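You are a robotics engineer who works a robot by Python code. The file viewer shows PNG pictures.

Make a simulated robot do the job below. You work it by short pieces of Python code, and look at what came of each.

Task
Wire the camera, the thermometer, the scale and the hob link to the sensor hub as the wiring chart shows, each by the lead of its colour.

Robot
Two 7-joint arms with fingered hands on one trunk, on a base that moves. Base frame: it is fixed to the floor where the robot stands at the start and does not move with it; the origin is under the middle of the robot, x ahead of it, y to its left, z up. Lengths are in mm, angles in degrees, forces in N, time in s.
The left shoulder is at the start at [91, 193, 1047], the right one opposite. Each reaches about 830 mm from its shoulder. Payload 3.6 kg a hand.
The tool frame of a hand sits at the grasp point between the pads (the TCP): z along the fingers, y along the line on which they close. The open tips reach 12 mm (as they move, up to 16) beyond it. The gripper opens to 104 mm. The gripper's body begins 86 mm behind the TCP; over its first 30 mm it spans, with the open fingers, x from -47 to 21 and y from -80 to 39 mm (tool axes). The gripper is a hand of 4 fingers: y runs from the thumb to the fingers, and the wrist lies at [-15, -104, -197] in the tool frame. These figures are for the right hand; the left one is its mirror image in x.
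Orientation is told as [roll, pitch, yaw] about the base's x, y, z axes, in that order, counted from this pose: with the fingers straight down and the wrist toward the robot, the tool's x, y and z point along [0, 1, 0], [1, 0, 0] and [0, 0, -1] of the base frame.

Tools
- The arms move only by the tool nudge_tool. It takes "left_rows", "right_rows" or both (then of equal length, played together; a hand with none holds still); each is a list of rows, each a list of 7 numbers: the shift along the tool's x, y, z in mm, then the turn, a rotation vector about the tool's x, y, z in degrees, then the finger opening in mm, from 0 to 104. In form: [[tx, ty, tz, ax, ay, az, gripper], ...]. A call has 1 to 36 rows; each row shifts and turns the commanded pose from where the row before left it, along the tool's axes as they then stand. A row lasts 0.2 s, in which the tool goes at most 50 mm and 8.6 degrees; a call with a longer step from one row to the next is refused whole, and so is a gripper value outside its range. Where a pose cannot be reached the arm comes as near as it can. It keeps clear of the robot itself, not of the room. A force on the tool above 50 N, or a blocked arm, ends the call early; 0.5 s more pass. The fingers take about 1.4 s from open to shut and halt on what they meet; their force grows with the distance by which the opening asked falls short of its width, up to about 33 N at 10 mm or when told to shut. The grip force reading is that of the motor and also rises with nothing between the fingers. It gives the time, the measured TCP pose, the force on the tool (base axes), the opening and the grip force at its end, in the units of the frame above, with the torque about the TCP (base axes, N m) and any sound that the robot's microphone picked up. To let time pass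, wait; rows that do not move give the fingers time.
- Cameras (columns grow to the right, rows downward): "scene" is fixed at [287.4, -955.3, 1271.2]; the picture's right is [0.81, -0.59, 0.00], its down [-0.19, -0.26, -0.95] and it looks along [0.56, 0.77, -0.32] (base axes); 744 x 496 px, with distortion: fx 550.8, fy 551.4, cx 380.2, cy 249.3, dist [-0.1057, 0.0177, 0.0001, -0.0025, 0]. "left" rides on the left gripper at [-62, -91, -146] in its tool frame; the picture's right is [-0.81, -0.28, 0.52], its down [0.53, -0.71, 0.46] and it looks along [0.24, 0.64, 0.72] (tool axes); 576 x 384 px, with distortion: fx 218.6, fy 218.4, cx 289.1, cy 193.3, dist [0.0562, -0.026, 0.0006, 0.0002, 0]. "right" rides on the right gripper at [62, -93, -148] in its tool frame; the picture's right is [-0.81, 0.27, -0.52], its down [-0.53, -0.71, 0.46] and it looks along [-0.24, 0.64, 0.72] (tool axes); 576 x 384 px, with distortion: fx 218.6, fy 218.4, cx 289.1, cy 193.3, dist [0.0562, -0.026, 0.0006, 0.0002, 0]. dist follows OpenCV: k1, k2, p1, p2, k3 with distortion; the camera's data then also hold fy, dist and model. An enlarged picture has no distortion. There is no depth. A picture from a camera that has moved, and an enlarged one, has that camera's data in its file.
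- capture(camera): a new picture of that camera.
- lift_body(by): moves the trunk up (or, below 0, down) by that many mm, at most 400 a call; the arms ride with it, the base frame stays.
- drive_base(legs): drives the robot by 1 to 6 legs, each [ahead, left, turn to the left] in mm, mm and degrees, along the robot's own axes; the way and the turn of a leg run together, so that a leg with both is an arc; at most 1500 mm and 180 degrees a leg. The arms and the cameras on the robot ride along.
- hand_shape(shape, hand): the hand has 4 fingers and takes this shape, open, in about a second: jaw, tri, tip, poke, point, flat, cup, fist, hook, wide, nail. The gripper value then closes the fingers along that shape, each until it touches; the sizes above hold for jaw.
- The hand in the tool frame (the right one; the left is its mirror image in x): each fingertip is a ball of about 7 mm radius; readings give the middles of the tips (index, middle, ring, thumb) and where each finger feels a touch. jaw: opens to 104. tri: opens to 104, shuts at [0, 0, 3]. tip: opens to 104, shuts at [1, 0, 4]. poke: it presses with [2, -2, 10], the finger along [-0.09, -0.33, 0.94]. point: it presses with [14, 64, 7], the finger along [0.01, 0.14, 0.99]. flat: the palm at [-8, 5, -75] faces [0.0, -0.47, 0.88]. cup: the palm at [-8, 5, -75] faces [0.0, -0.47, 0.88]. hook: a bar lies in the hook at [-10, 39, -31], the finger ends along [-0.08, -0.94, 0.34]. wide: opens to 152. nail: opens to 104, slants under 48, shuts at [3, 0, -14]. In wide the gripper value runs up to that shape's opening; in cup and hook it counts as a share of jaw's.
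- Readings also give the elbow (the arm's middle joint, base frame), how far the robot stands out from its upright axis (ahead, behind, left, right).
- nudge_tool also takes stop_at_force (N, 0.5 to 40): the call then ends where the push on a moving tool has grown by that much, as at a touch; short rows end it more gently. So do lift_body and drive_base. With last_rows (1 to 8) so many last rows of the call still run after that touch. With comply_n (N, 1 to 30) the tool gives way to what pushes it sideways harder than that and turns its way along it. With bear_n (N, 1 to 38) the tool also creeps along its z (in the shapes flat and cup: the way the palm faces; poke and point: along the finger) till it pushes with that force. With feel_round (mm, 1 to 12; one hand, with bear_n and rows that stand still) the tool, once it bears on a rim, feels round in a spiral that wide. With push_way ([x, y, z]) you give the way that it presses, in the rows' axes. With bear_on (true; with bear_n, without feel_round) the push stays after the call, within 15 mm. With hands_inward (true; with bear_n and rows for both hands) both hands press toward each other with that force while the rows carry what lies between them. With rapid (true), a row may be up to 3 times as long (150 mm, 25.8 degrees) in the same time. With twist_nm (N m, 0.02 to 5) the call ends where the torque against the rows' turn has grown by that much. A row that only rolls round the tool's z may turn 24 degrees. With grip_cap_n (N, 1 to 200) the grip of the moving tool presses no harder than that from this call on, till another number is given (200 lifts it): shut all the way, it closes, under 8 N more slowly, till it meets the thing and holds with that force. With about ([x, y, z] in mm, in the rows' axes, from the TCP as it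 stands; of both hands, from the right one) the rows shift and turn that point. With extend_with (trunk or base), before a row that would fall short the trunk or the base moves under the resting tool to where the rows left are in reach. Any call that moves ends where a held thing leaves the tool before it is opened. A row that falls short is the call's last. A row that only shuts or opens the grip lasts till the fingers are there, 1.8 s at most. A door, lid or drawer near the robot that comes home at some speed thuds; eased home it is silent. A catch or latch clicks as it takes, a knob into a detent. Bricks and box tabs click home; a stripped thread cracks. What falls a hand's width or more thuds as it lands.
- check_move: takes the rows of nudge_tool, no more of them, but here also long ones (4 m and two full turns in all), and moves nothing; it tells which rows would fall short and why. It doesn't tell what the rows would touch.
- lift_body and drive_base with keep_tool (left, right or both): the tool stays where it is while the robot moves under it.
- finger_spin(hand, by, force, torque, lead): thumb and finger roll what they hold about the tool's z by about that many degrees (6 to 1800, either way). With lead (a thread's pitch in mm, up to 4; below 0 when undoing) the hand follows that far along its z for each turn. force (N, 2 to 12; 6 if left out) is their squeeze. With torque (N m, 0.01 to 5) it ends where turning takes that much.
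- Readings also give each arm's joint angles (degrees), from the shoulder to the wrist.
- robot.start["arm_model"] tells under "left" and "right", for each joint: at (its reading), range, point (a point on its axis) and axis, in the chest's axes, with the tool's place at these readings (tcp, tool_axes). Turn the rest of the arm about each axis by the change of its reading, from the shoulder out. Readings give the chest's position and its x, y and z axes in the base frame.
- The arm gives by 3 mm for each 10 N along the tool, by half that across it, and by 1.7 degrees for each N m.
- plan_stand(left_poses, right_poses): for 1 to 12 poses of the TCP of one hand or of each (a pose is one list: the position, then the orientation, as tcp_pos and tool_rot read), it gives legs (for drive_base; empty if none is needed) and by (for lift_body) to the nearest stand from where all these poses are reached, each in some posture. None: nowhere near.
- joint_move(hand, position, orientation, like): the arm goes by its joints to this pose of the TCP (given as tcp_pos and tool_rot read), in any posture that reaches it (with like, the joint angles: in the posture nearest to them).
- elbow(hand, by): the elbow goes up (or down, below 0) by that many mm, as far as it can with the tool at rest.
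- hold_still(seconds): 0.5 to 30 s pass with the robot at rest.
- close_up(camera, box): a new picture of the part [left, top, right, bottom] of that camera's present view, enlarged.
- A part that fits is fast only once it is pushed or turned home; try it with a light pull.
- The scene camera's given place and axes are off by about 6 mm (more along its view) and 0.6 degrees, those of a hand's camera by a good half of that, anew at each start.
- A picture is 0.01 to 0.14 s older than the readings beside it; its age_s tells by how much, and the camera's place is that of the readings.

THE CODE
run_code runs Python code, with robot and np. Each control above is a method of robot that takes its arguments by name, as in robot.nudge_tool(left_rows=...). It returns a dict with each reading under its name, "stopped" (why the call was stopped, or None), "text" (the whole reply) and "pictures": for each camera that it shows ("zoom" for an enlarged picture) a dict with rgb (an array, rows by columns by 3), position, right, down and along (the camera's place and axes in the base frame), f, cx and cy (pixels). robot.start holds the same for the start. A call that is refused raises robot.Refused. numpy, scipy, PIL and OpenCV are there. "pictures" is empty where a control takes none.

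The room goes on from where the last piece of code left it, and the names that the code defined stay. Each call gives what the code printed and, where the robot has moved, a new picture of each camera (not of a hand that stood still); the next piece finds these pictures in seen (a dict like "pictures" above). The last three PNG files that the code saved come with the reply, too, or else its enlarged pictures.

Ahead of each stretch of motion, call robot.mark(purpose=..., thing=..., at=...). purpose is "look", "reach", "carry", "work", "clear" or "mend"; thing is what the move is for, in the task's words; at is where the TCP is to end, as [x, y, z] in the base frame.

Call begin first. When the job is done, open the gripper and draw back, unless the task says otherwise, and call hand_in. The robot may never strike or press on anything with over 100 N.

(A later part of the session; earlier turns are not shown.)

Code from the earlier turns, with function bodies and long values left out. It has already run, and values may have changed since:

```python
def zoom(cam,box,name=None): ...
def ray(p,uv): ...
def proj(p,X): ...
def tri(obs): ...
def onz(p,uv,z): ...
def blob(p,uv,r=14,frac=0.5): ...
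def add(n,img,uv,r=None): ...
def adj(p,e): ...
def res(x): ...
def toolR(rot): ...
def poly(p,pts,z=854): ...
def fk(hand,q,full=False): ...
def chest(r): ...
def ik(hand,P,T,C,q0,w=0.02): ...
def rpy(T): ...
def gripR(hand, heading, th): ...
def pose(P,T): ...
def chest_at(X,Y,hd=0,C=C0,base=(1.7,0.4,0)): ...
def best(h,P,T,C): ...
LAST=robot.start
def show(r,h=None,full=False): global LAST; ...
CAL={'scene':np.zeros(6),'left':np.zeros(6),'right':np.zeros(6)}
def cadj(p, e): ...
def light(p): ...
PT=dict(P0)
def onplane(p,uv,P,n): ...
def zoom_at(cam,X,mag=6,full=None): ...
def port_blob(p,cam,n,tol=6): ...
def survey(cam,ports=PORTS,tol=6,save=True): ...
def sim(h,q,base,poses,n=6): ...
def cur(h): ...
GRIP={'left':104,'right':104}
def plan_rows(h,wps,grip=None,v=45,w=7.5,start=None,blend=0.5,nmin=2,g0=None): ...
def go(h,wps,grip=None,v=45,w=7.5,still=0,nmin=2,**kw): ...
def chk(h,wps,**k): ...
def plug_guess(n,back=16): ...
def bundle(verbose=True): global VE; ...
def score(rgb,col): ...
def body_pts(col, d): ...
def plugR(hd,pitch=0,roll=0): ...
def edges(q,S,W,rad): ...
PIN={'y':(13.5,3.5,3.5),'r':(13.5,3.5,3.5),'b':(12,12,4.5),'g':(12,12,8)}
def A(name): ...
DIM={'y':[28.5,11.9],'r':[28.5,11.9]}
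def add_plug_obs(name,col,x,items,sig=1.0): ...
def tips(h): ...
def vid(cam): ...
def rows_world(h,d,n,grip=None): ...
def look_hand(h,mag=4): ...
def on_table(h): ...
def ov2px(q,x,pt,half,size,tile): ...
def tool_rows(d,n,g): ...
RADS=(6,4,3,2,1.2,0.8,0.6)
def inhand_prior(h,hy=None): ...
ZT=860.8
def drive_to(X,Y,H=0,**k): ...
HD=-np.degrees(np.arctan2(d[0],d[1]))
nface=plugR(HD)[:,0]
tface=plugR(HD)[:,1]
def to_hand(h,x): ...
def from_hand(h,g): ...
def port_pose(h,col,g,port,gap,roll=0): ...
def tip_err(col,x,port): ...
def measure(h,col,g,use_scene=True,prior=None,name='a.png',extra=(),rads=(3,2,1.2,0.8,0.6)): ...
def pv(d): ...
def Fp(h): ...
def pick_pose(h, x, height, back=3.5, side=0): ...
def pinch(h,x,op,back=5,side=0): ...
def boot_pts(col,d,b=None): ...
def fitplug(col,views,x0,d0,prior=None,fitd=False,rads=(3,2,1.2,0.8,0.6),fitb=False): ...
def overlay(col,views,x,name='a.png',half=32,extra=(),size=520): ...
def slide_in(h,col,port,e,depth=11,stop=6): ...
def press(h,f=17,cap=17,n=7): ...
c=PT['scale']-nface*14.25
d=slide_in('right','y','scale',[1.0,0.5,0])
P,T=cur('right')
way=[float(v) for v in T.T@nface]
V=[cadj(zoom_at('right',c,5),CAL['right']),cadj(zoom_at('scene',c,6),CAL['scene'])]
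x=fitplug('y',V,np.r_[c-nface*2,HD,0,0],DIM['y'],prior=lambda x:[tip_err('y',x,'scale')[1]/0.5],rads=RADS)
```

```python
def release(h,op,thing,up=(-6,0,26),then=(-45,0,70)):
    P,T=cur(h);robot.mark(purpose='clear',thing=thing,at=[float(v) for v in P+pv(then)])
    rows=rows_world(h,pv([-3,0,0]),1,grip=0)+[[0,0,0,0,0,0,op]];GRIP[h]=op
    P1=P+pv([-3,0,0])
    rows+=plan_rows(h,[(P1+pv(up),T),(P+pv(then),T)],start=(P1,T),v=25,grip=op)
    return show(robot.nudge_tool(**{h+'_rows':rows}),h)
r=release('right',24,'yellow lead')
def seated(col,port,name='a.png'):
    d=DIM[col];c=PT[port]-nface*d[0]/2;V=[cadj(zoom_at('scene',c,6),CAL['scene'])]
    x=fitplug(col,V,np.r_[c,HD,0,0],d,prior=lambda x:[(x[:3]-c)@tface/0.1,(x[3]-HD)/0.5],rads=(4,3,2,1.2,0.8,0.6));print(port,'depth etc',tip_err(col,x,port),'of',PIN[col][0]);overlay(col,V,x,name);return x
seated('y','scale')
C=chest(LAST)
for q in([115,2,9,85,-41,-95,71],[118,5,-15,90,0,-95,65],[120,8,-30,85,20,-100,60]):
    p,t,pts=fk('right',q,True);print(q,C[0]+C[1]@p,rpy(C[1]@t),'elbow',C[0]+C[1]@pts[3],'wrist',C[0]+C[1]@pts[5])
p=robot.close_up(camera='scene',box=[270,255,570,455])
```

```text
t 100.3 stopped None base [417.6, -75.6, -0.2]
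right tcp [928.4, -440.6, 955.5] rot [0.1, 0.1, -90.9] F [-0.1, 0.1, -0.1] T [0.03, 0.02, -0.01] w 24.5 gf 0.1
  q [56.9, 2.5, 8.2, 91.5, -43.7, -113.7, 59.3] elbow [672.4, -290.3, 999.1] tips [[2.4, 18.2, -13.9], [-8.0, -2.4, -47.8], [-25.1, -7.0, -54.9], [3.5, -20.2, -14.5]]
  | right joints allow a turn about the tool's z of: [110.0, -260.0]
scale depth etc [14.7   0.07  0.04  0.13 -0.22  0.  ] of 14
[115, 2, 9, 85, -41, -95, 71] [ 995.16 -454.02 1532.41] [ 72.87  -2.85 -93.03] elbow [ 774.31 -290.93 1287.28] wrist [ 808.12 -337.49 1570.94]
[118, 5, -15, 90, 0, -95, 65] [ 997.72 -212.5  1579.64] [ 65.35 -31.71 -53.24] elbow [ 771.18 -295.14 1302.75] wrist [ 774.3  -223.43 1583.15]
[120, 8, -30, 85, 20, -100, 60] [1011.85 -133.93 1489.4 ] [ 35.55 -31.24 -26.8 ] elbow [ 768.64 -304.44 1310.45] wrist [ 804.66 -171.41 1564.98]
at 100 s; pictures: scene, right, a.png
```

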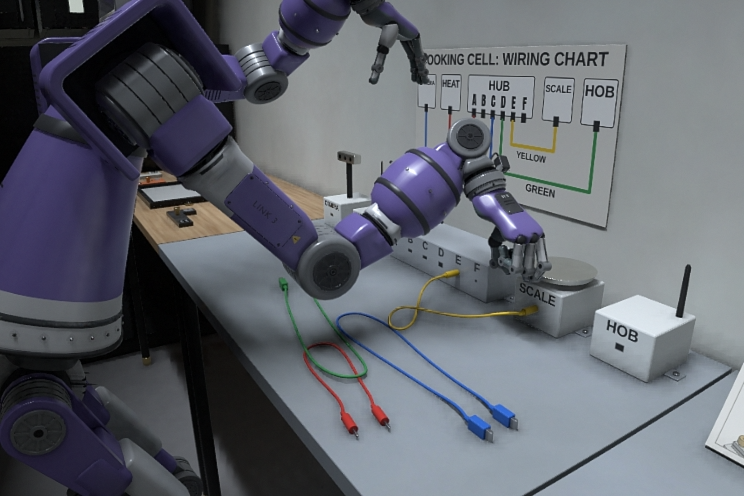

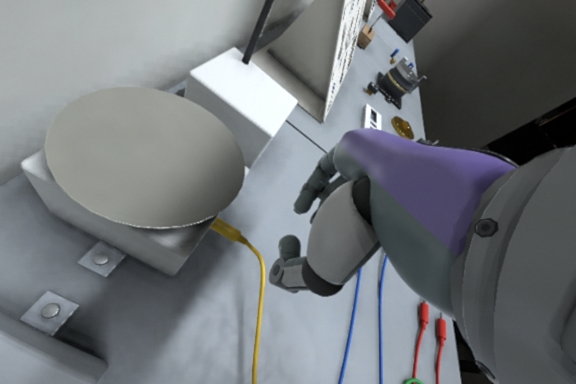

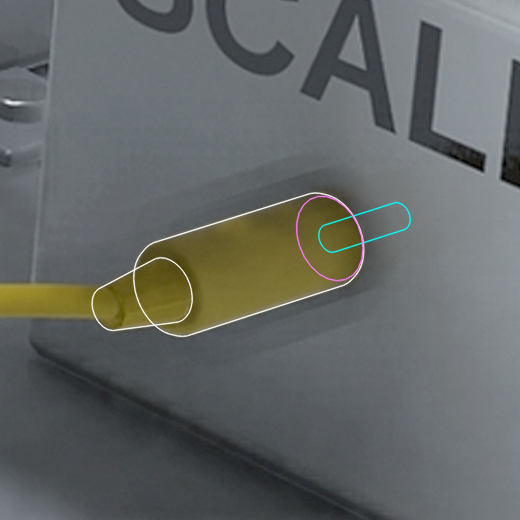

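```python
def edge_prior(x): return [(x[2]-(ZT+x[7]/2))/0.05,x[4]/0.3,(x[5]-90)/0.3]
Vb=[A('s_blue')]
xb1=fitplug('b',Vb,[709,-590,869,-95,0,90],[27,17,10],prior=edge_prior,fitd=True,rads=(8,6,4,3,2,1.2,0.8,0.6));print(xb1,fitplug.n);overlay('b',Vb,xb1,'a.png')
xb2=fitplug('b',Vb,xb1[:6]+[40,-4,0,0,0,0],[27,17,10],prior=edge_prior,fitd=True,rads=(8,6,4,3,2,1.2,0.8,0.6));print(xb2,fitplug.n);overlay('b',Vb,xb2,'b.png')
Vg=[A('s_green'),A('l_green'),A('r_green')]
a=plugR(78)[:,0]
xg1=fitplug('g',Vg,np.r_[PT['g1boot']+a*25,78,0,90],[30,18,13],prior=edge_prior,fitd=True,rads=(6,4,3,2,1.2,0.8));print(xg1,fitplug.n);overlay('g',Vg,xg1,'c.png')
P,T=cur('right')
for x in(xb2,xb1):
    chk('right',[(P+[-80,-60,10],gripR('right',-40,0)),pick_pose('right',x,50),pick_pose('right',x,0)],grip=52)
```

```text
[ 707.57 -582.55  869.24  -93.31   -0.06   90.     27.55   16.89   11.54] [(0, 0, 109), (0, 1, 18)]
[ 747.66 -582.13  869.23  -93.59   -0.03   89.97   21.69   16.86   11.55] [(0, 0, 87), (0, 1, 12)]
[729.04 -43.83 868.78  75.06   0.17  89.97  31.4   16.01  12.14] [(0, 0, 43), (1, 0, 76), (1, 1, 14), (2, 0, 97), (2, 1, 20)]
every row is in reach
right fingertips at the last pose, as now bent (base frame): [[727.0, -575.0, 866.0], [750.0, -567.0, 900.0], [755.0, -550.0, 907.0], [766.0, -579.0, 867.0]]
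every row is in reach
right fingertips at the last pose, as now bent (base frame): [[687.0, -575.0, 865.0], [710.0, -567.0, 900.0], [715.0, -550.0, 907.0], [726.0, -579.0, 867.0]]
at 100 s; pictures: scene, a.png, b.png, c.png
```

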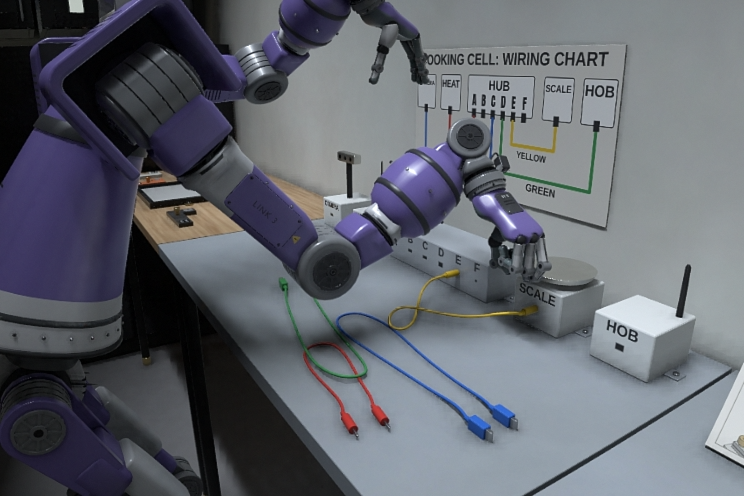

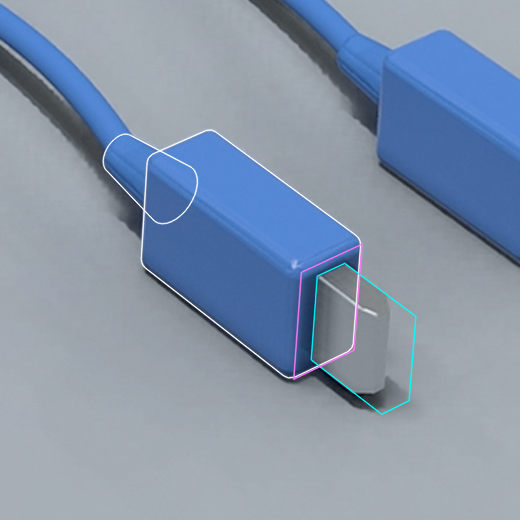

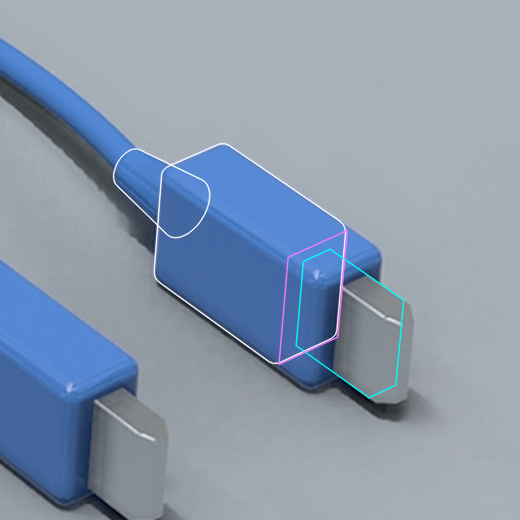

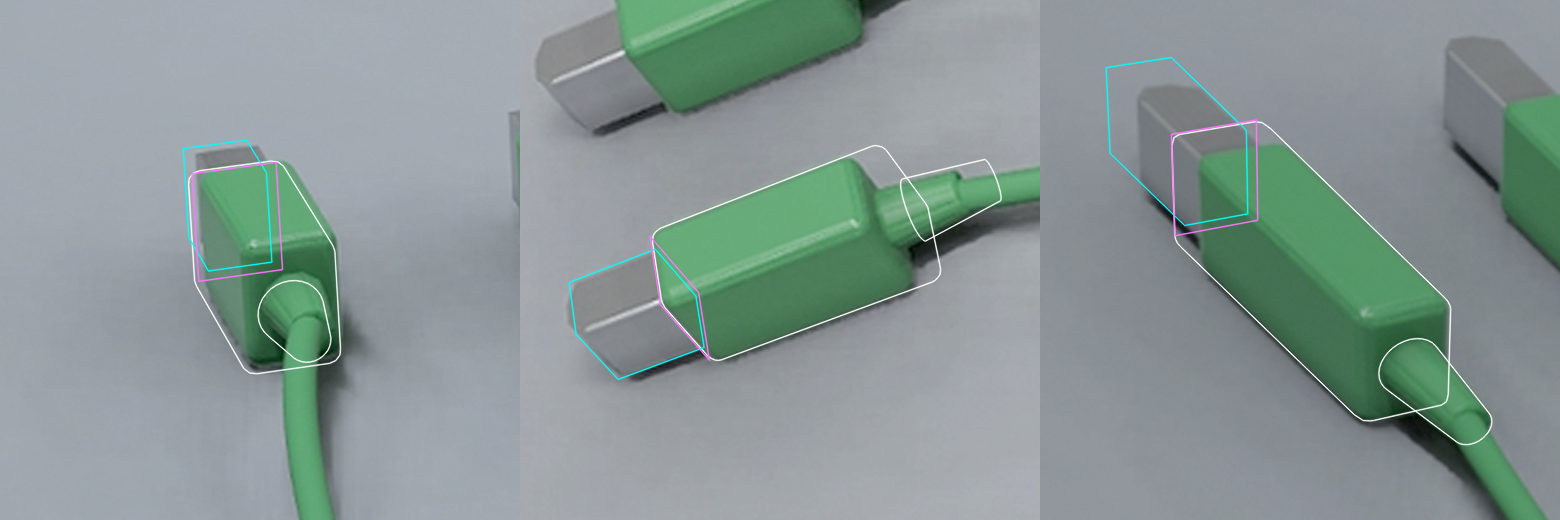

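```python
DIM['b']=[28,17,11.8];DIM['g']=[28,16,12];PIN['b']=(9.5,12,4.5);PIN['g']=(12,11.5,8)
xb1=fitplug('b',Vb,xb1[:6],DIM['b'],prior=edge_prior,rads=RADS)
xb2=fitplug('b',Vb,xb1[:6]+[40,-2.5,0,0,0,0],DIM['b'],prior=edge_prior,rads=RADS);print(xb1,xb2)
T2=gripR('right',xb2[3],0);P2=xb2[:3]-T2[:,1]*12-T2[:,0]*1;P2[2]=ZT+40
P,T=cur('right')
wps=[(P+[-80,-60,0],gripR('right',-40,0)),(P2+[10,8,22],gripR('right',-85,0)),(P2,T2)]
q=sim('right',np.array(LAST['right_joint angles']),LAST['robot x, y, heading'],[('w%d'%i,w[0],w[1]) for i,w in enumerate(wps+[pick_pose('right',xb2,0)])],n=2)
chk('right',wps,grip=52)
robot.mark(purpose='reach',thing='blue lead',at=[float(v) for v in P2-[0,0,22]])
r=go('right',wps,grip=52,v=35,still=1)
V=[cadj(zoom_at('right',xb2[:3],4),CAL['right']),cadj(zoom_at('scene',xb2[:3],6),CAL['scene'])]
x=fitplug('b',V,xb2[:6],DIM['b'],prior=edge_prior,rads=RADS,fitd=True);print(x,fitplug.n);overlay('b',V,x,extra=tips('right')[[0,3]],half=55,size=760)
P,T=cur('right');print('b2',T.T@(x[:3]-P),'b1',T.T@(xb1[:3]-P))
```

```text
[ 707.43 -582.63  869.3   -93.85    0.15   90.17   28.     17.     11.8 ] [ 747.31 -585.33  869.3   -94.06    0.12   90.17   28.     17.     11.8 ]
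[417.6, -75.6, -0.2] w0 maxerr 0.0 minmargin 0 [  63.   -5.   33.   89.  -71. -115.   70.] elbow [ 695. -258. 1024.] min z 1009
[417.6, -75.6, -0.2] w1 maxerr 0.0 minmargin 0 [  75.    3.   61.   76.  -84. -115.   98.] elbow [ 725. -310. 1066.] min z 1042
[417.6, -75.6, -0.2] w2 maxerr 0.0 minmargin 1 [  78.    5.   70.   71.  -86. -112.  108.] elbow [ 731. -322. 1078.] min z 1072
[417.6, -75.6, -0.2] w3 maxerr 0.0 minmargin 6 [  76.    3.   76.   70.  -86. -106.  111.] elbow [ 724. -313. 1065.] min z 1065
every row is in reach
right fingertips at the last pose, as now bent (base frame): [[739.0, -584.0, 913.0], [761.0, -576.0, 947.0], [766.0, -559.0, 954.0], [777.0, -588.0, 914.0]]
t 103.5 stopped None base [417.6, -75.6, -0.2]
right tcp [758.1, -583.4, 898.7] rot [-0.1, 0.2, 176.0] F [1.3, 0.3, 0.3] T [-0.02, -0.03, 0.01] w 52.2 gf 0.1
  q [77.6, 3.6, 69.2, 71.9, -85.7, -112.8, 107.7] elbow [731.3, -322.0, 1073.3] tips [[0.5, 32.7, -10.6], [-8.0, -2.4, -47.8], [-25.1, -7.0, -54.9], [-0.5, -34.0, -11.2]]
  | right joints allow a turn about the tool's z of: [70.0, -350.0]
[ 748.86 -583.85  868.18  -93.79    0.19   89.88   27.39   14.84   13.28] [(0, 0, 89), (0, 1, 20), (1, 0, 81), (1, 1, 12)]
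b2 [ 1.15  9.3  30.49] b1 [ 2.82 50.7  29.22]
at 104 s; pictures: scene, right, a.png
```

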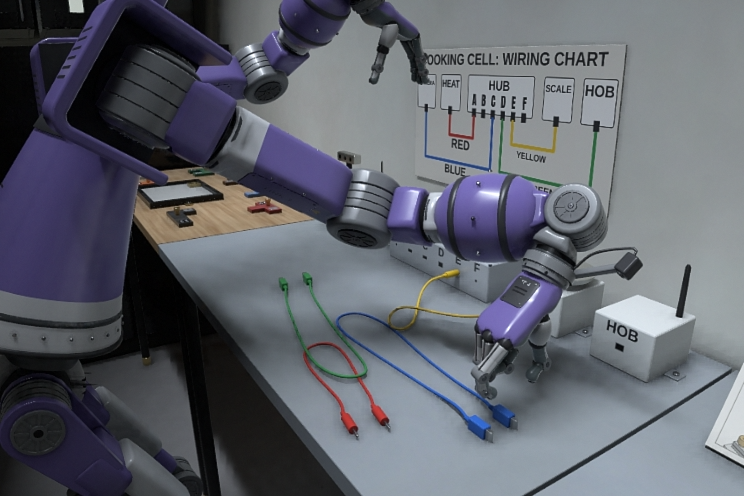

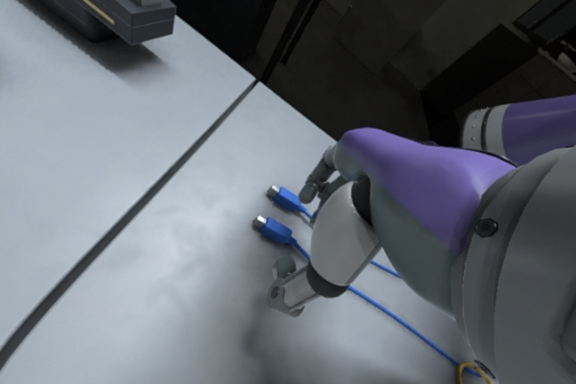

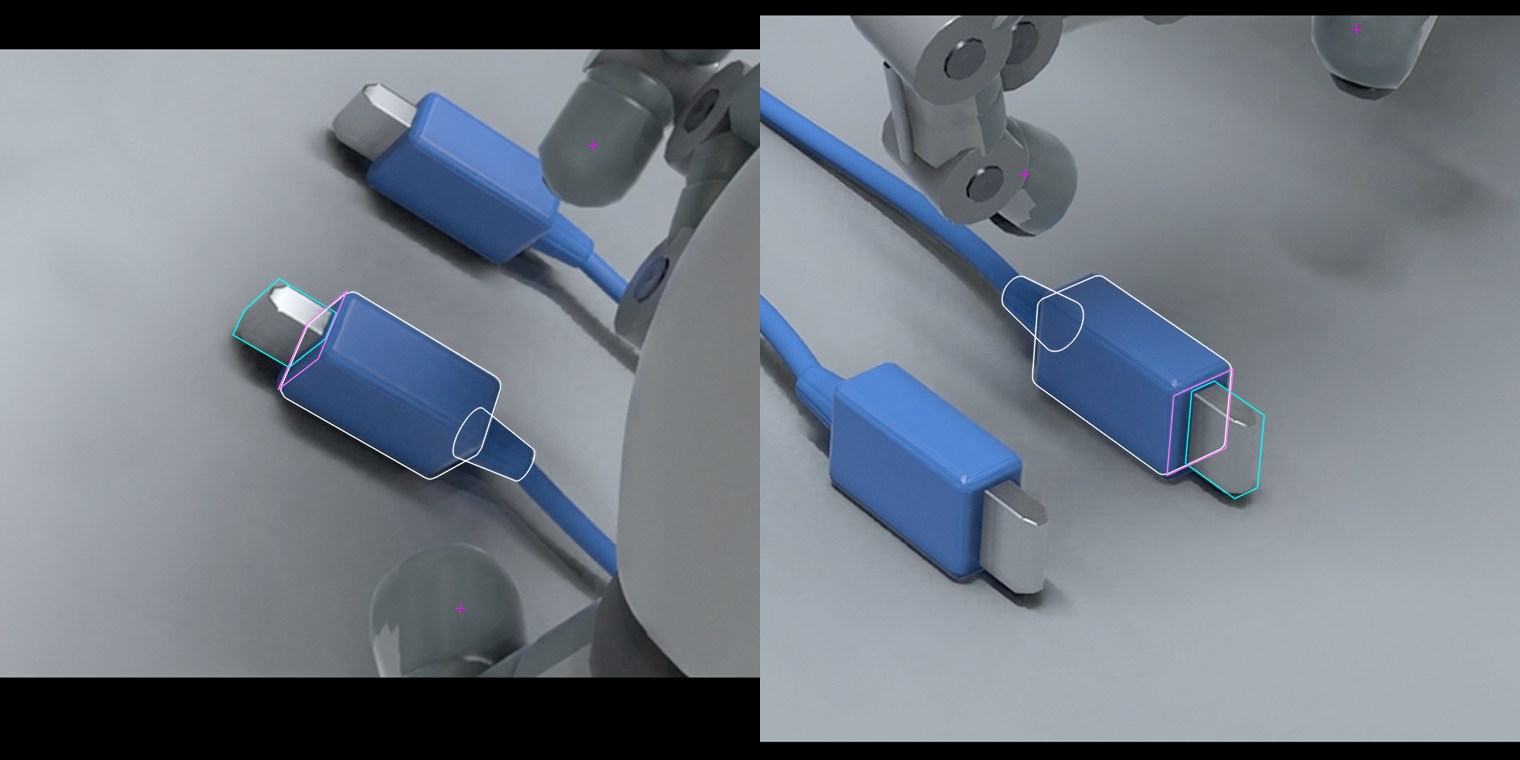

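```python
def ov2px(q,x,pt,half,size,tile):
    R=plugR(*x[3:6]);sc=q['f']/((x[:3]-q['position'])@q['along']);c=proj(q,x[:3]+R[:,0]*2);k=size/(2*half*sc)
    return (np.array([pt[0]-tile*size,pt[1]])-size/2)/k+c
q=V[1]
for nm,pt,xx in[('DIP',(985,183),8),('DIP bottom',(975,223),8),('PIP',(965,58),10),('tip',(1077,178),3),('nail',(1030,235),2),('thumb nail',(1362,98),0)]:
    X=onplane(q,ov2px(q,x,pt,55,760,1),P+T[:,0]*xx,T[:,0]);print(nm,T.T@(X-P))
def free_edge(x): return [x[4]/0.3,(x[5]-90)/0.3]
for nm,xx in(('b2',xb2),('b1',xb1)):
    y=fitplug('b',V,xx[:6],DIM['b'],prior=free_edge,rads=(3,2,1.2,0.8,0.6),fitd=True);print(nm,y,T.T@(y[:3]-P))
    y=fitplug('b',V[:1],xx[:6],DIM['b'],prior=edge_prior,rads=(3,2,1.2,0.8,0.6),fitd=True);print(nm,y,T.T@(y[:3]-P))
```

```text
DIP [  8.    47.77 -18.77]
DIP bottom [  8.    49.14 -12.96]
PIP [ 10.    55.03 -41.69]
tip [ 3.   25.04 -8.75]
nail [ 2.   32.38 -1.58]
thumb nail [  0.   -36.12   0.88]
b2 [ 748.83 -584.07  868.06  -93.78    0.09   90.25   27.55   16.55   11.99] [ 1.37  9.3  30.61]
b2 [ 749.41 -584.6   869.09  -93.85    0.01   90.01   27.27   16.59   11.99] [ 1.85  8.68 29.57]
b1 [ 708.76 -581.5   868.1   -93.35   -0.04   90.2    27.52   16.86   11.8 ] [ 1.6  49.46 30.43]
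b1 [ 709.56 -581.94  869.1   -93.25    0.01   90.01   27.22   16.6    12.09] [ 1.98 48.62 29.43]
at 104 s; pictures: none, as the robot has not moved
```

```python
DIM['b']=[27.4,16.7,12.0];PIN['b']=(9,12,4.5)
robot.mark(purpose='work',thing='blue lead',at=[float(v) for v in P+T@[1,-27,24]])
rows=tool_rows([1,-7.3,27],3,52)+tool_rows([0,-1.7,7.5],1,52)+tool_rows([0,-1.5,0],1,52)+tool_rows([0,-12,-7],3,52)+tool_rows([0,-5,-3],1,52)+[[0,0,0,0,0,0,52]]
r=show(robot.nudge_tool(right_rows=rows),'right')
c0=P+T@[1.5,-5,0];c0[2]=ZT+6
pr=zoom_at('right',c0,4);ps=zoom_at('scene',c0,6)
```

```text
t 105.7 stopped None base [417.6, -75.6, -0.2]
right tcp [784.2, -586.9, 873.8] rot [-0.1, 0.1, 176.1] F [0.3, 0.3, 1.2] T [-0.01, 0.04, 0.06] w 52.2 gf 0.1
  q [82.7, 5.8, 77.1, 59.7, -90.2, -106.6, 116.4] elbow [737.3, -335.7, 1097.1] tips [[0.5, 32.7, -10.6], [-8.0, -2.4, -47.8], [-25.1, -7.0, -54.9], [-0.5, -34.0, -11.2]]
  | right joints allow a turn about the tool's z of: [60.0, -340.0]
at 106 s; pictures: scene, right, 337_zoom.png, 339_zoom.png
```

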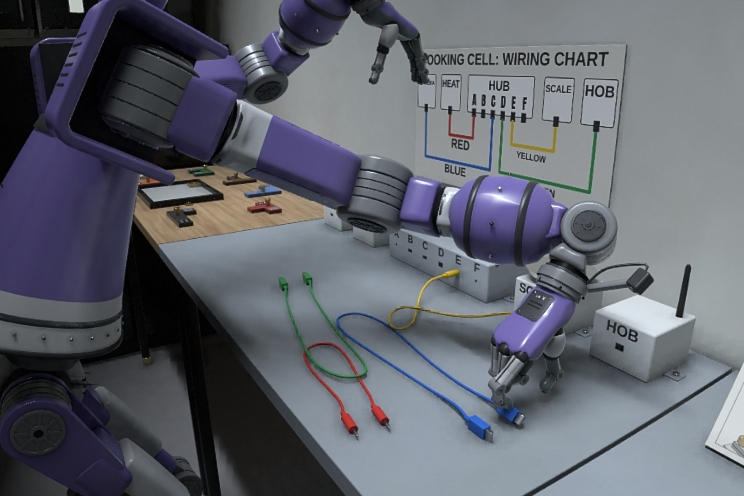

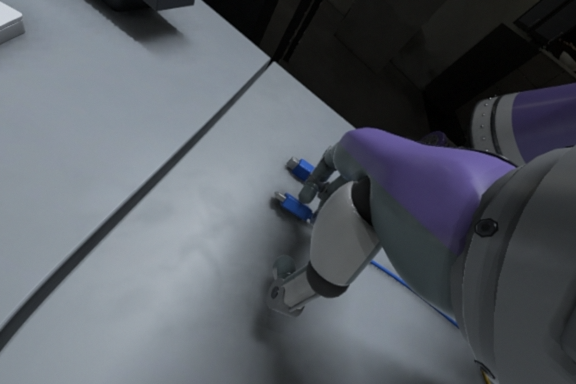

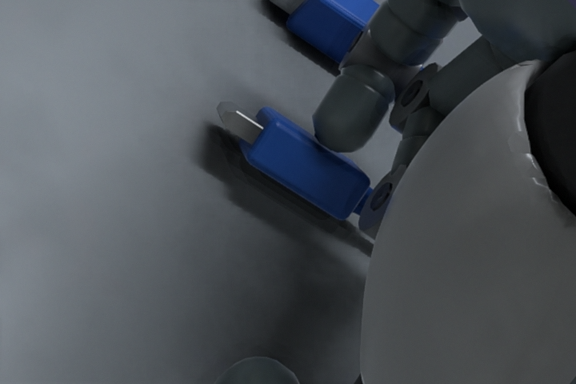

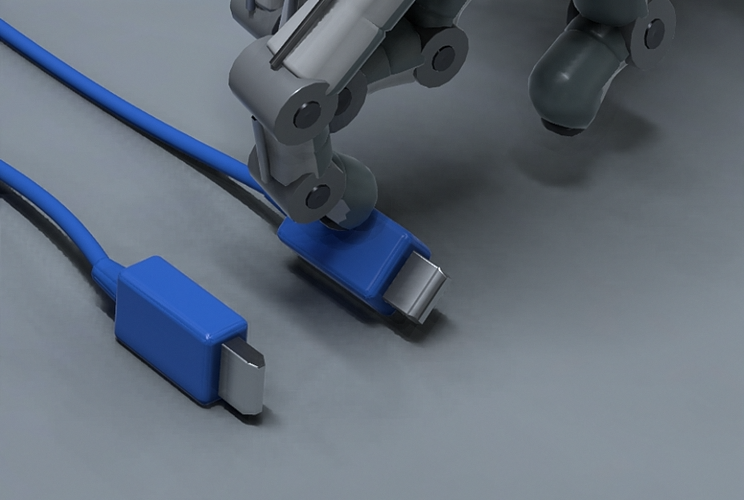

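```python
pr=zoom_at('right',c0,5);ps=zoom_at('scene',c0,6)
V=[cadj(pr,CAL['right']),cadj(ps,CAL['scene'])]
P,T=cur('right')
for roll in(45,135):
    x=fitplug('b',V,np.r_[759,-585,871,-94,0,roll],DIM['b'],rads=RADS);print(x,fitplug.n,T.T@(x[:3]-P));overlay('b',V,x,'%s.png'%roll,size=600,extra=tips('right')[[0]])
```

```text
[ 756.06 -585.92  871.16  -93.68    0.09   45.23   27.4    16.7    12.  ] [(0, 0, 118), (0, 1, 3), (1, 0, 83), (1, 1, 10)] [ 0.94 28.15  2.59]
[ 754.7  -584.37  872.29  -84.94   11.07  136.99   27.4    16.7    12.  ] [(0, 0, 59), (1, 0, 25), (1, 1, 1)] [-0.51 29.61  1.46]
at 106 s; pictures: 45.png, 135.png
```

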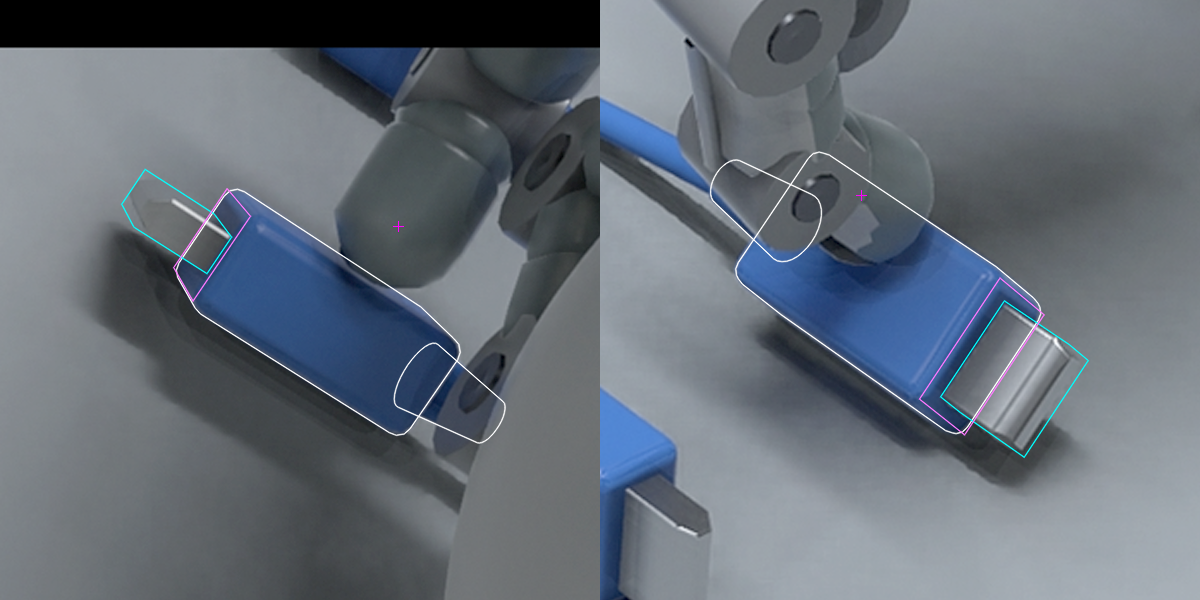

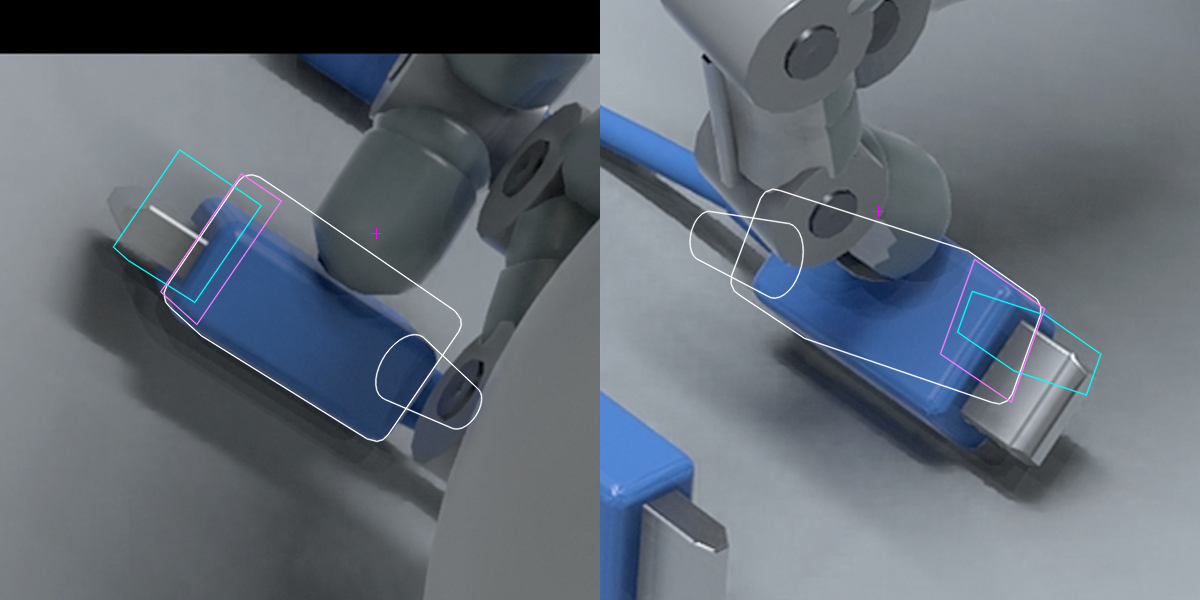

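```python
rows=tool_rows([0,-8,0.5],2,52)+tool_rows([0,-5,1.3],2,52)+[[0,0,0,0,0,0,52]]
r=show(robot.nudge_tool(right_rows=rows),'right')
pr=zoom_at('right',c0,5);ps=zoom_at('scene',c0,6)
V=[cadj(pr,CAL['right']),cadj(ps,CAL['scene'])]
P,T=cur('right')
x=fitplug('b',V,np.r_[765,-586,868,-94,0,10],DIM['b'],rads=RADS);print(x,fitplug.n,T.T@(x[:3]-P));overlay('b',V,x,size=600,extra=tips('right')[[0]])
```

```text
t 106.9 stopped None base [417.6, -75.6, -0.2]
right tcp [797.7, -588.7, 872.7] rot [-0.1, 0.2, 176.1] F [-0.5, -0.2, -0.8] T [0.0, 0.0, 0.0] w 52.2 gf 0.1
  q [83.7, 7.6, 77.0, 54.4, -89.6, -106.9, 119.9] elbow [739.9, -344.9, 1100.1] tips [[0.5, 32.7, -10.6], [-8.0, -2.4, -47.8], [-25.1, -7.0, -54.9], [-0.5, -34.0, -11.2]]
  | right joints allow a turn about the tool's z of: [50.0, -340.0]
[ 761.88 -586.31  868.24  -93.67   -0.73    4.44   27.4    16.7    12.  ] [(0, 0, 99), (0, 1, 16), (1, 0, 57), (1, 1, 17)] [ 0.06 35.92  4.34]
at 107 s; pictures: scene, right, a.png
```

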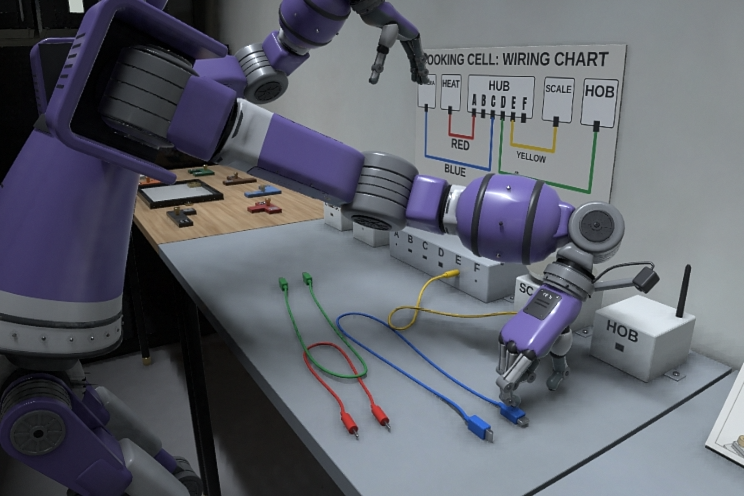

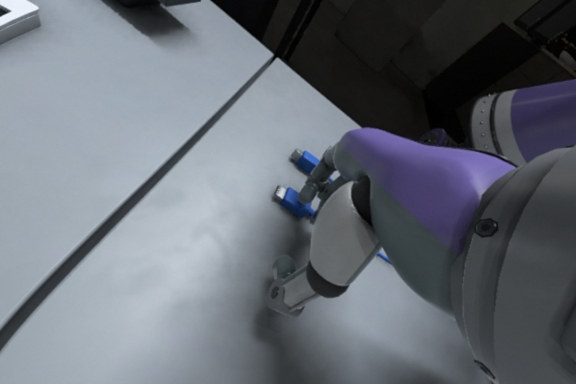

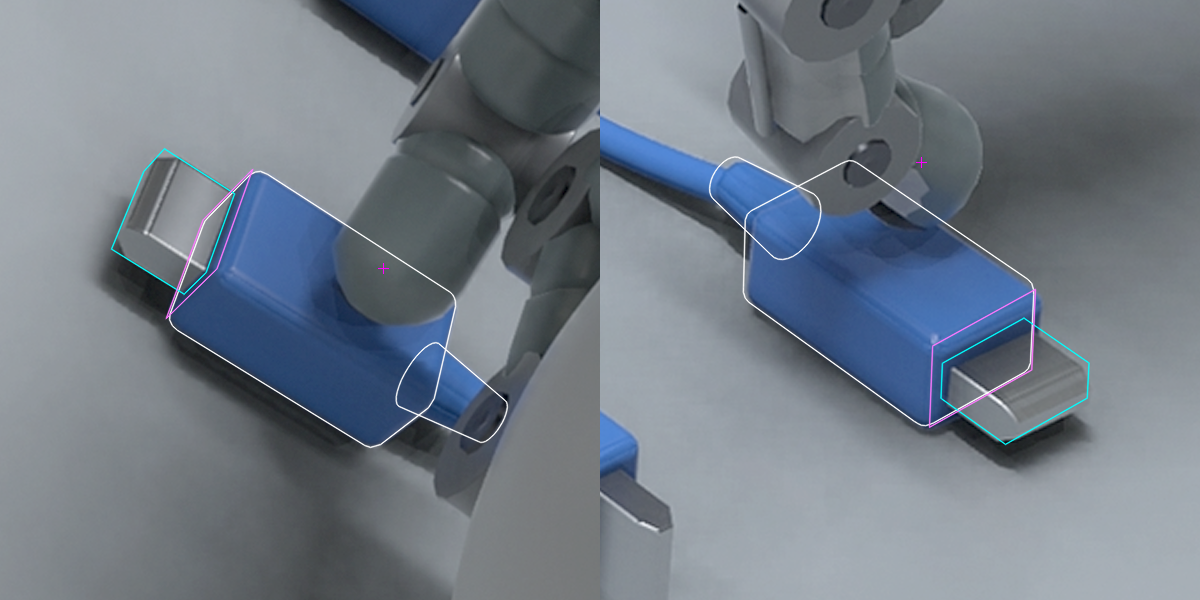

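```python
robot.mark(purpose='reach',thing='blue lead',at=[float(v) for v in pick_pose('right',x,0)[0]])
xp=x.copy();Pp,Tp=pick_pose('right',xp,17,back=4.5)
r=go('right',[(P+[0,0,2]+T[:,1]*6,T),(Pp,Tp)],grip=28,v=10,still=1)
V=[cadj(zoom_at('right',c0,5),CAL['right']),cadj(zoom_at('scene',c0,6),CAL['scene'])]
P,T=cur('right')
x=fitplug('b',V,xp[:6],DIM['b'],rads=RADS);print(x,fitplug.n,T.T@(x[:3]-P));overlay('b',V,x,size=700,half=45,extra=tips('right')[[0,3]])
```

```text
t 108.8 stopped None base [417.6, -75.6, -0.2]
right tcp [762.5, -577.2, 869.5] rot [-0.1, 0.3, 176.1] F [0.3, -0.9, -0.5] T [-0.01, -0.01, 0.02] w 27.1 gf 0.1
  q [79.9, 1.9, 76.8, 69.1, -89.6, -106.1, 111.3] elbow [732.9, -313.5, 1084.4] tips [[2.1, 18.9, -15.1], [-7.9, -4.4, -47.0], [-25.5, -7.2, -56.1], [1.9, -20.7, -16.9]]
  | right joints allow a turn about the tool's z of: [70.0, -350.0]
[ 763.2  -585.58  866.79  -93.66   -1.18   -3.33   27.4    16.7    12.  ] [(0, 0, 116), (0, 1, 18), (1, 0, 92)] [ 8.32 -1.26  2.71]
at 109 s; pictures: scene, right, a.png
```

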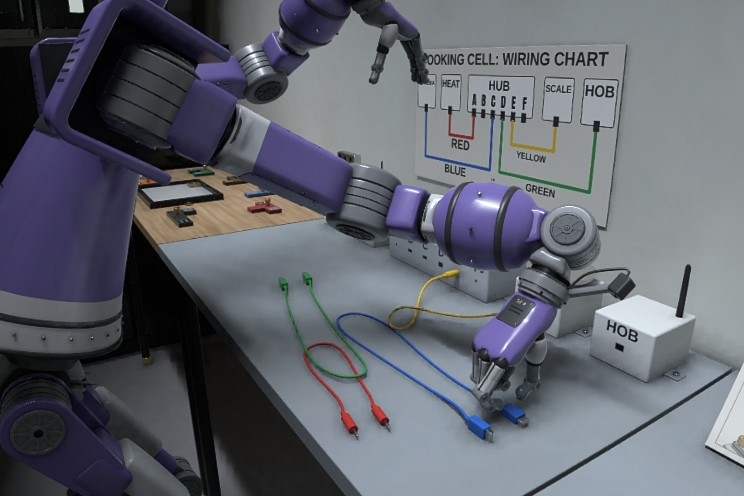

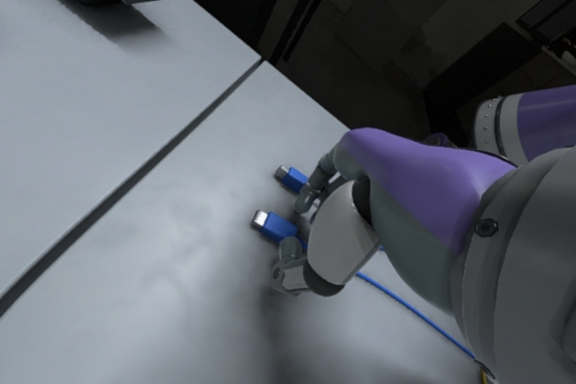

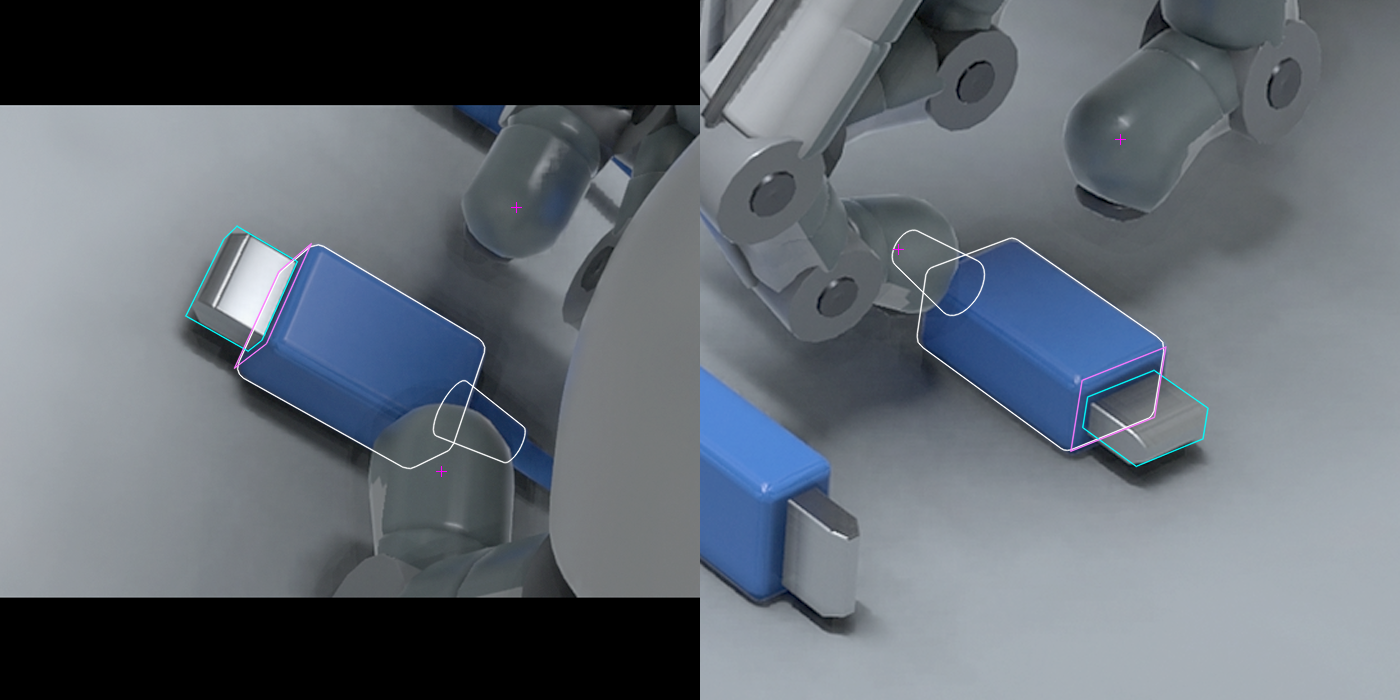

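```python
def flat_prior(x): return [(x[2]-(ZT+x[8]/2))/0.3,x[4]/0.3,x[5]/0.3]
xp=fitplug('b',V,x[:6],DIM['b'],prior=flat_prior);print(xp)
pinch('right',xp,27,back=4.5,side=0.6)
assert LAST['right_grip_force']>3 and LAST['right_width']>11
robot.mark(purpose='carry',thing='blue lead',at=[975,-140,883])
r=show(robot.nudge_tool(right_rows=[[0]*7]+tool_rows([0,0,-32],4,0),grip_cap_n=9),'right')
def inhand_prior(h,hy=None):
    P,T=cur(h);tp=np.array(LAST[h+'_fingertips']);ym=(tp[0,1]+tp[3,1])/2;xm=(tp[0,0]+tp[3,0])/2
    def f(x):
        c=T.T@(x[:3]-P);a=T.T@plugR(*x[3:6])[:,0];t=(xm-c[0])/a[0];g=c+a*t
        return [(g[1]-ym)/1.2,(g[2]+13)/2.0]
    return f
G=dict(c=np.array([7.3,-1,-13.3]),R=np.diag([1,-1,-1.]),d=np.array(DIM['b']))
x=measure('right','b',G,rads=RADS);G=to_hand('right',x)
```

```text
[ 763.13 -586.15  866.76  -93.03   -0.31   -0.08   27.4    16.7    12.  ]
touch [762.7, -579.6, 852.3] [-0.29, 0.06, 1.62] [[5.3, 16.4, -7.0], None, None, [0.4, -24.2, -7.6]]
t 112.0 stopped None base [417.6, -75.6, -0.2]
right tcp [763.2, -580.0, 852.7] rot [0.2, -0.6, 177.0] F [0.1, 1.6, 3.3] T [-0.03, 0.04, -0.01] w 14.7 gf 5.1
  q [78.6, 2.9, 77.3, 65.3, -88.6, -104.8, 113.6] elbow [730.3, -318.4, 1075.1] tips [[4.3, 13.0, -14.4], [-7.6, -3.3, -49.8], [-24.9, -6.3, -58.6], [3.1, -16.0, -15.6]]
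  | left_mean force: [0.27, 0.14, -0.17]
  | right_mean force: [0.05, 0.44, 3.05]
  | right_touch: [[3.6, 9.8, -10.6], -, -, [2.2, -9.5, -12.5]]
  | right joints allow a turn about the tool's z of: [60.0, -350.0]
t 113.5 stopped None base [417.6, -75.6, -0.2]
right tcp [762.8, -579.3, 884.0] rot [0.1, -0.5, 177.0] F [0.8, 0.0, 0.0] T [0.0, 0.01, 0.0] w 11.6 gf 8.7
  q [81.5, 1.5, 76.6, 70.1, -92.4, -106.4, 109.3] elbow [740.3, -312.8, 1087.6] tips [[3.4, 12.5, -13.2], [-8.3, -2.6, -58.8], [-24.5, -5.8, -65.1], [2.8, -14.8, -14.6]]
  | right_touch: [[1.2, 7.8, -11.3], -, -, [0.3, -9.6, -11.2]]
  | right joints allow a turn about the tool's z of: [70.0, -350.0]
plug [ 762.79 -586.26  898.35  -96.29   -0.77    1.72] n [(0, 0, 118), (0, 1, 4), (1, 0, 82), (1, 1, 19)] sd [0.05 0.07 0.05 0.29 0.28 0.95] in hand [  6.97  -0.23 -14.34]
at 114 s; pictures: scene, right, a.png
```

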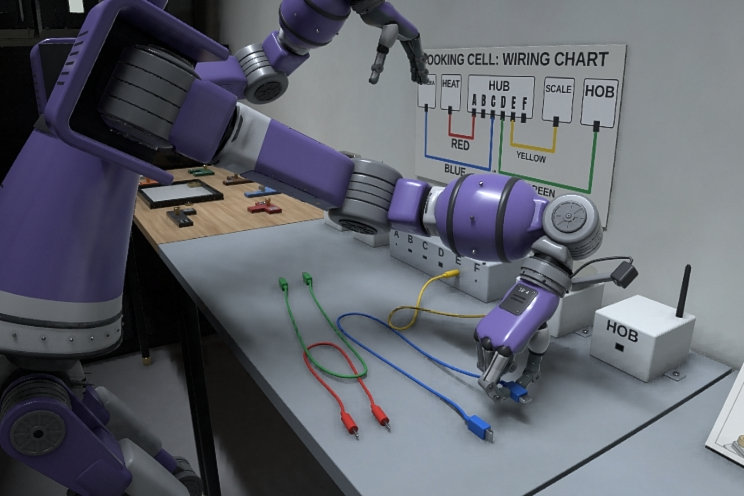

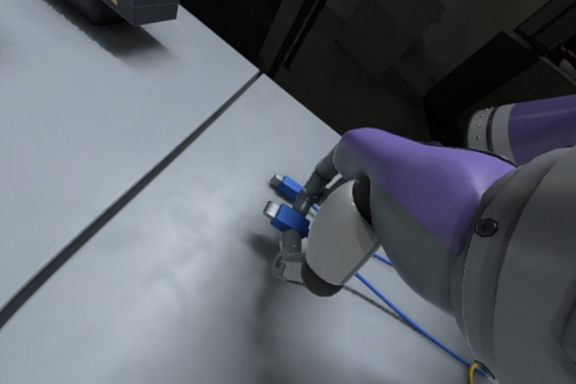

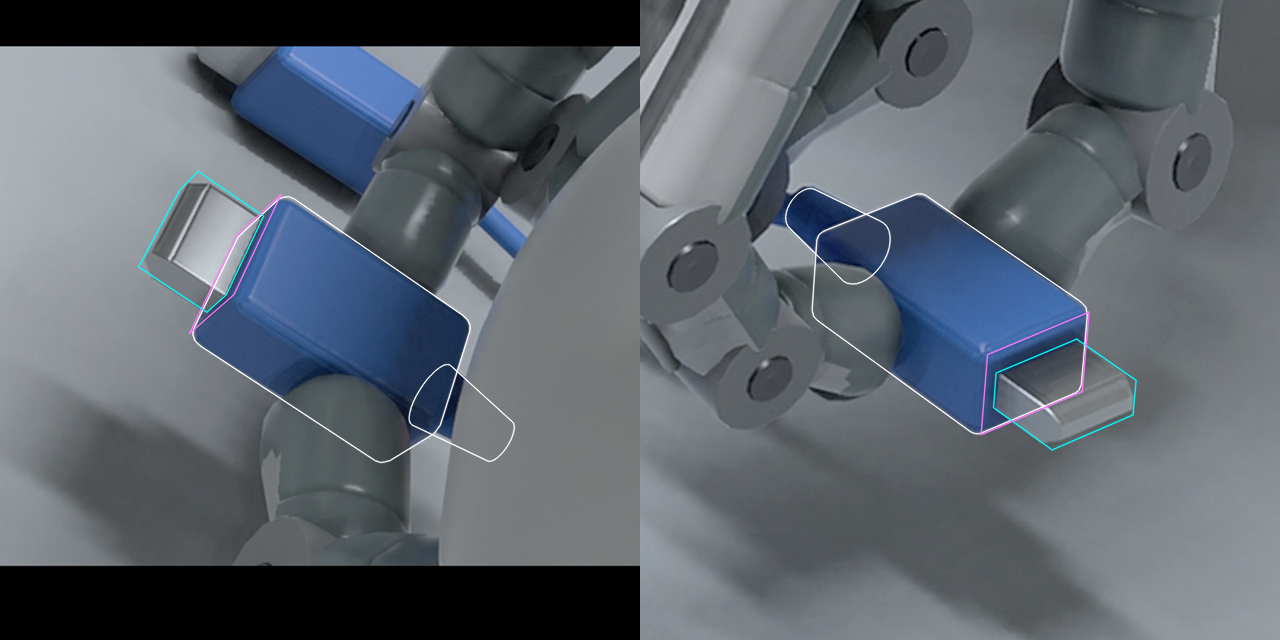

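```python
P,T=cur('right')
wps=[(P+[45,35,45],gripR('right',-75,0)),([870,-440,955],gripR('right',-30,0)),([895,-335,935],gripR('right',-1,0))]
chk('right',wps)
r=go('right',wps,v=38,w=7.5)
r=drive_to(415,122)
print(survey('right'));bundle(False);print(PT['C'])
x=measure('right','b',G,rads=RADS)
```

```text
every row is in reach
right fingertips at the last pose, as now bent (base frame): [[899.0, -349.0, 948.0], [888.0, -334.0, 994.0], [871.0, -330.0, 1000.0], [899.0, -321.0, 950.0]]
t 116.7 stopped None base [417.6, -75.6, -0.2]
right tcp [895.4, -335.5, 935.5] rot [0.1, -0.2, -91.2] F [-1.3, -0.6, -0.4] T [-0.02, -0.01, -0.01] w 11.5 gf 8.5
  q [49.6, -13.4, 4.1, 99.6, -58.5, -114.6, 61.4] elbow [635.4, -202.9, 984.2] tips [[3.4, 12.5, -13.2], [-8.3, -2.6, -58.8], [-24.6, -4.0, -66.3], [2.2, -15.7, -15.1]]
  | right_touch: [[0.5, 8.1, -9.7], -, -, [0.8, -8.4, -11.4]]
  | right joints allow a turn about the tool's z of: [20.0, -300.0]
t 119.2 stopped None base [413.3, 111.3, -0.8]
left tcp [960.3, 89.0, 1248.3] rot [-0.1, 0.2, -0.6] F [0.0, 0.1, -0.6] T [0.03, 0.04, 0.0] w 103.8 gf 0.1
  q [111.5, 5.5, -48.5, 83.9, 44.8, -114.9, 53.8] elbow [784.0, 311.4, 1259.2] tips [[-5.7, 57.8, 3.2], [10.3, 59.4, 3.9], [27.9, 59.6, 0.0], [0.0, -59.6, 1.7]]
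right tcp [893.5, -144.0, 935.2] rot [0.2, 0.0, -91.5] F [-0.5, -0.9, -0.3] T [0.01, 0.02, 0.0] w 11.1 gf 9.2
  q [49.7, -13.4, 4.3, 99.7, -58.5, -114.6, 61.4] elbow [635.6, -11.3, 982.6] tips [[3.9, 12.2, -13.3], [-8.3, -2.6, -58.8], [-24.6, -4.0, -66.3], [2.9, -15.1, -15.9]]
  | right_touch: [[1.5, 7.5, -10.1], -, -, [1.3, -10.7, -11.5]]
4
[1002.33 -141.69  896.08]
plug [ 899.87 -142.71  947.93   -1.54   -3.39   -4.25] n [(0, 0, 119), (0, 1, 6), (1, 0, 22), (1, 1, 12)] sd [0.1  0.13 0.17 0.49 0.67 1.1 ] in hand [  6.37  -1.46 -12.71]
at 119 s; pictures: scene, right, left, survey_right.png, a.png
```

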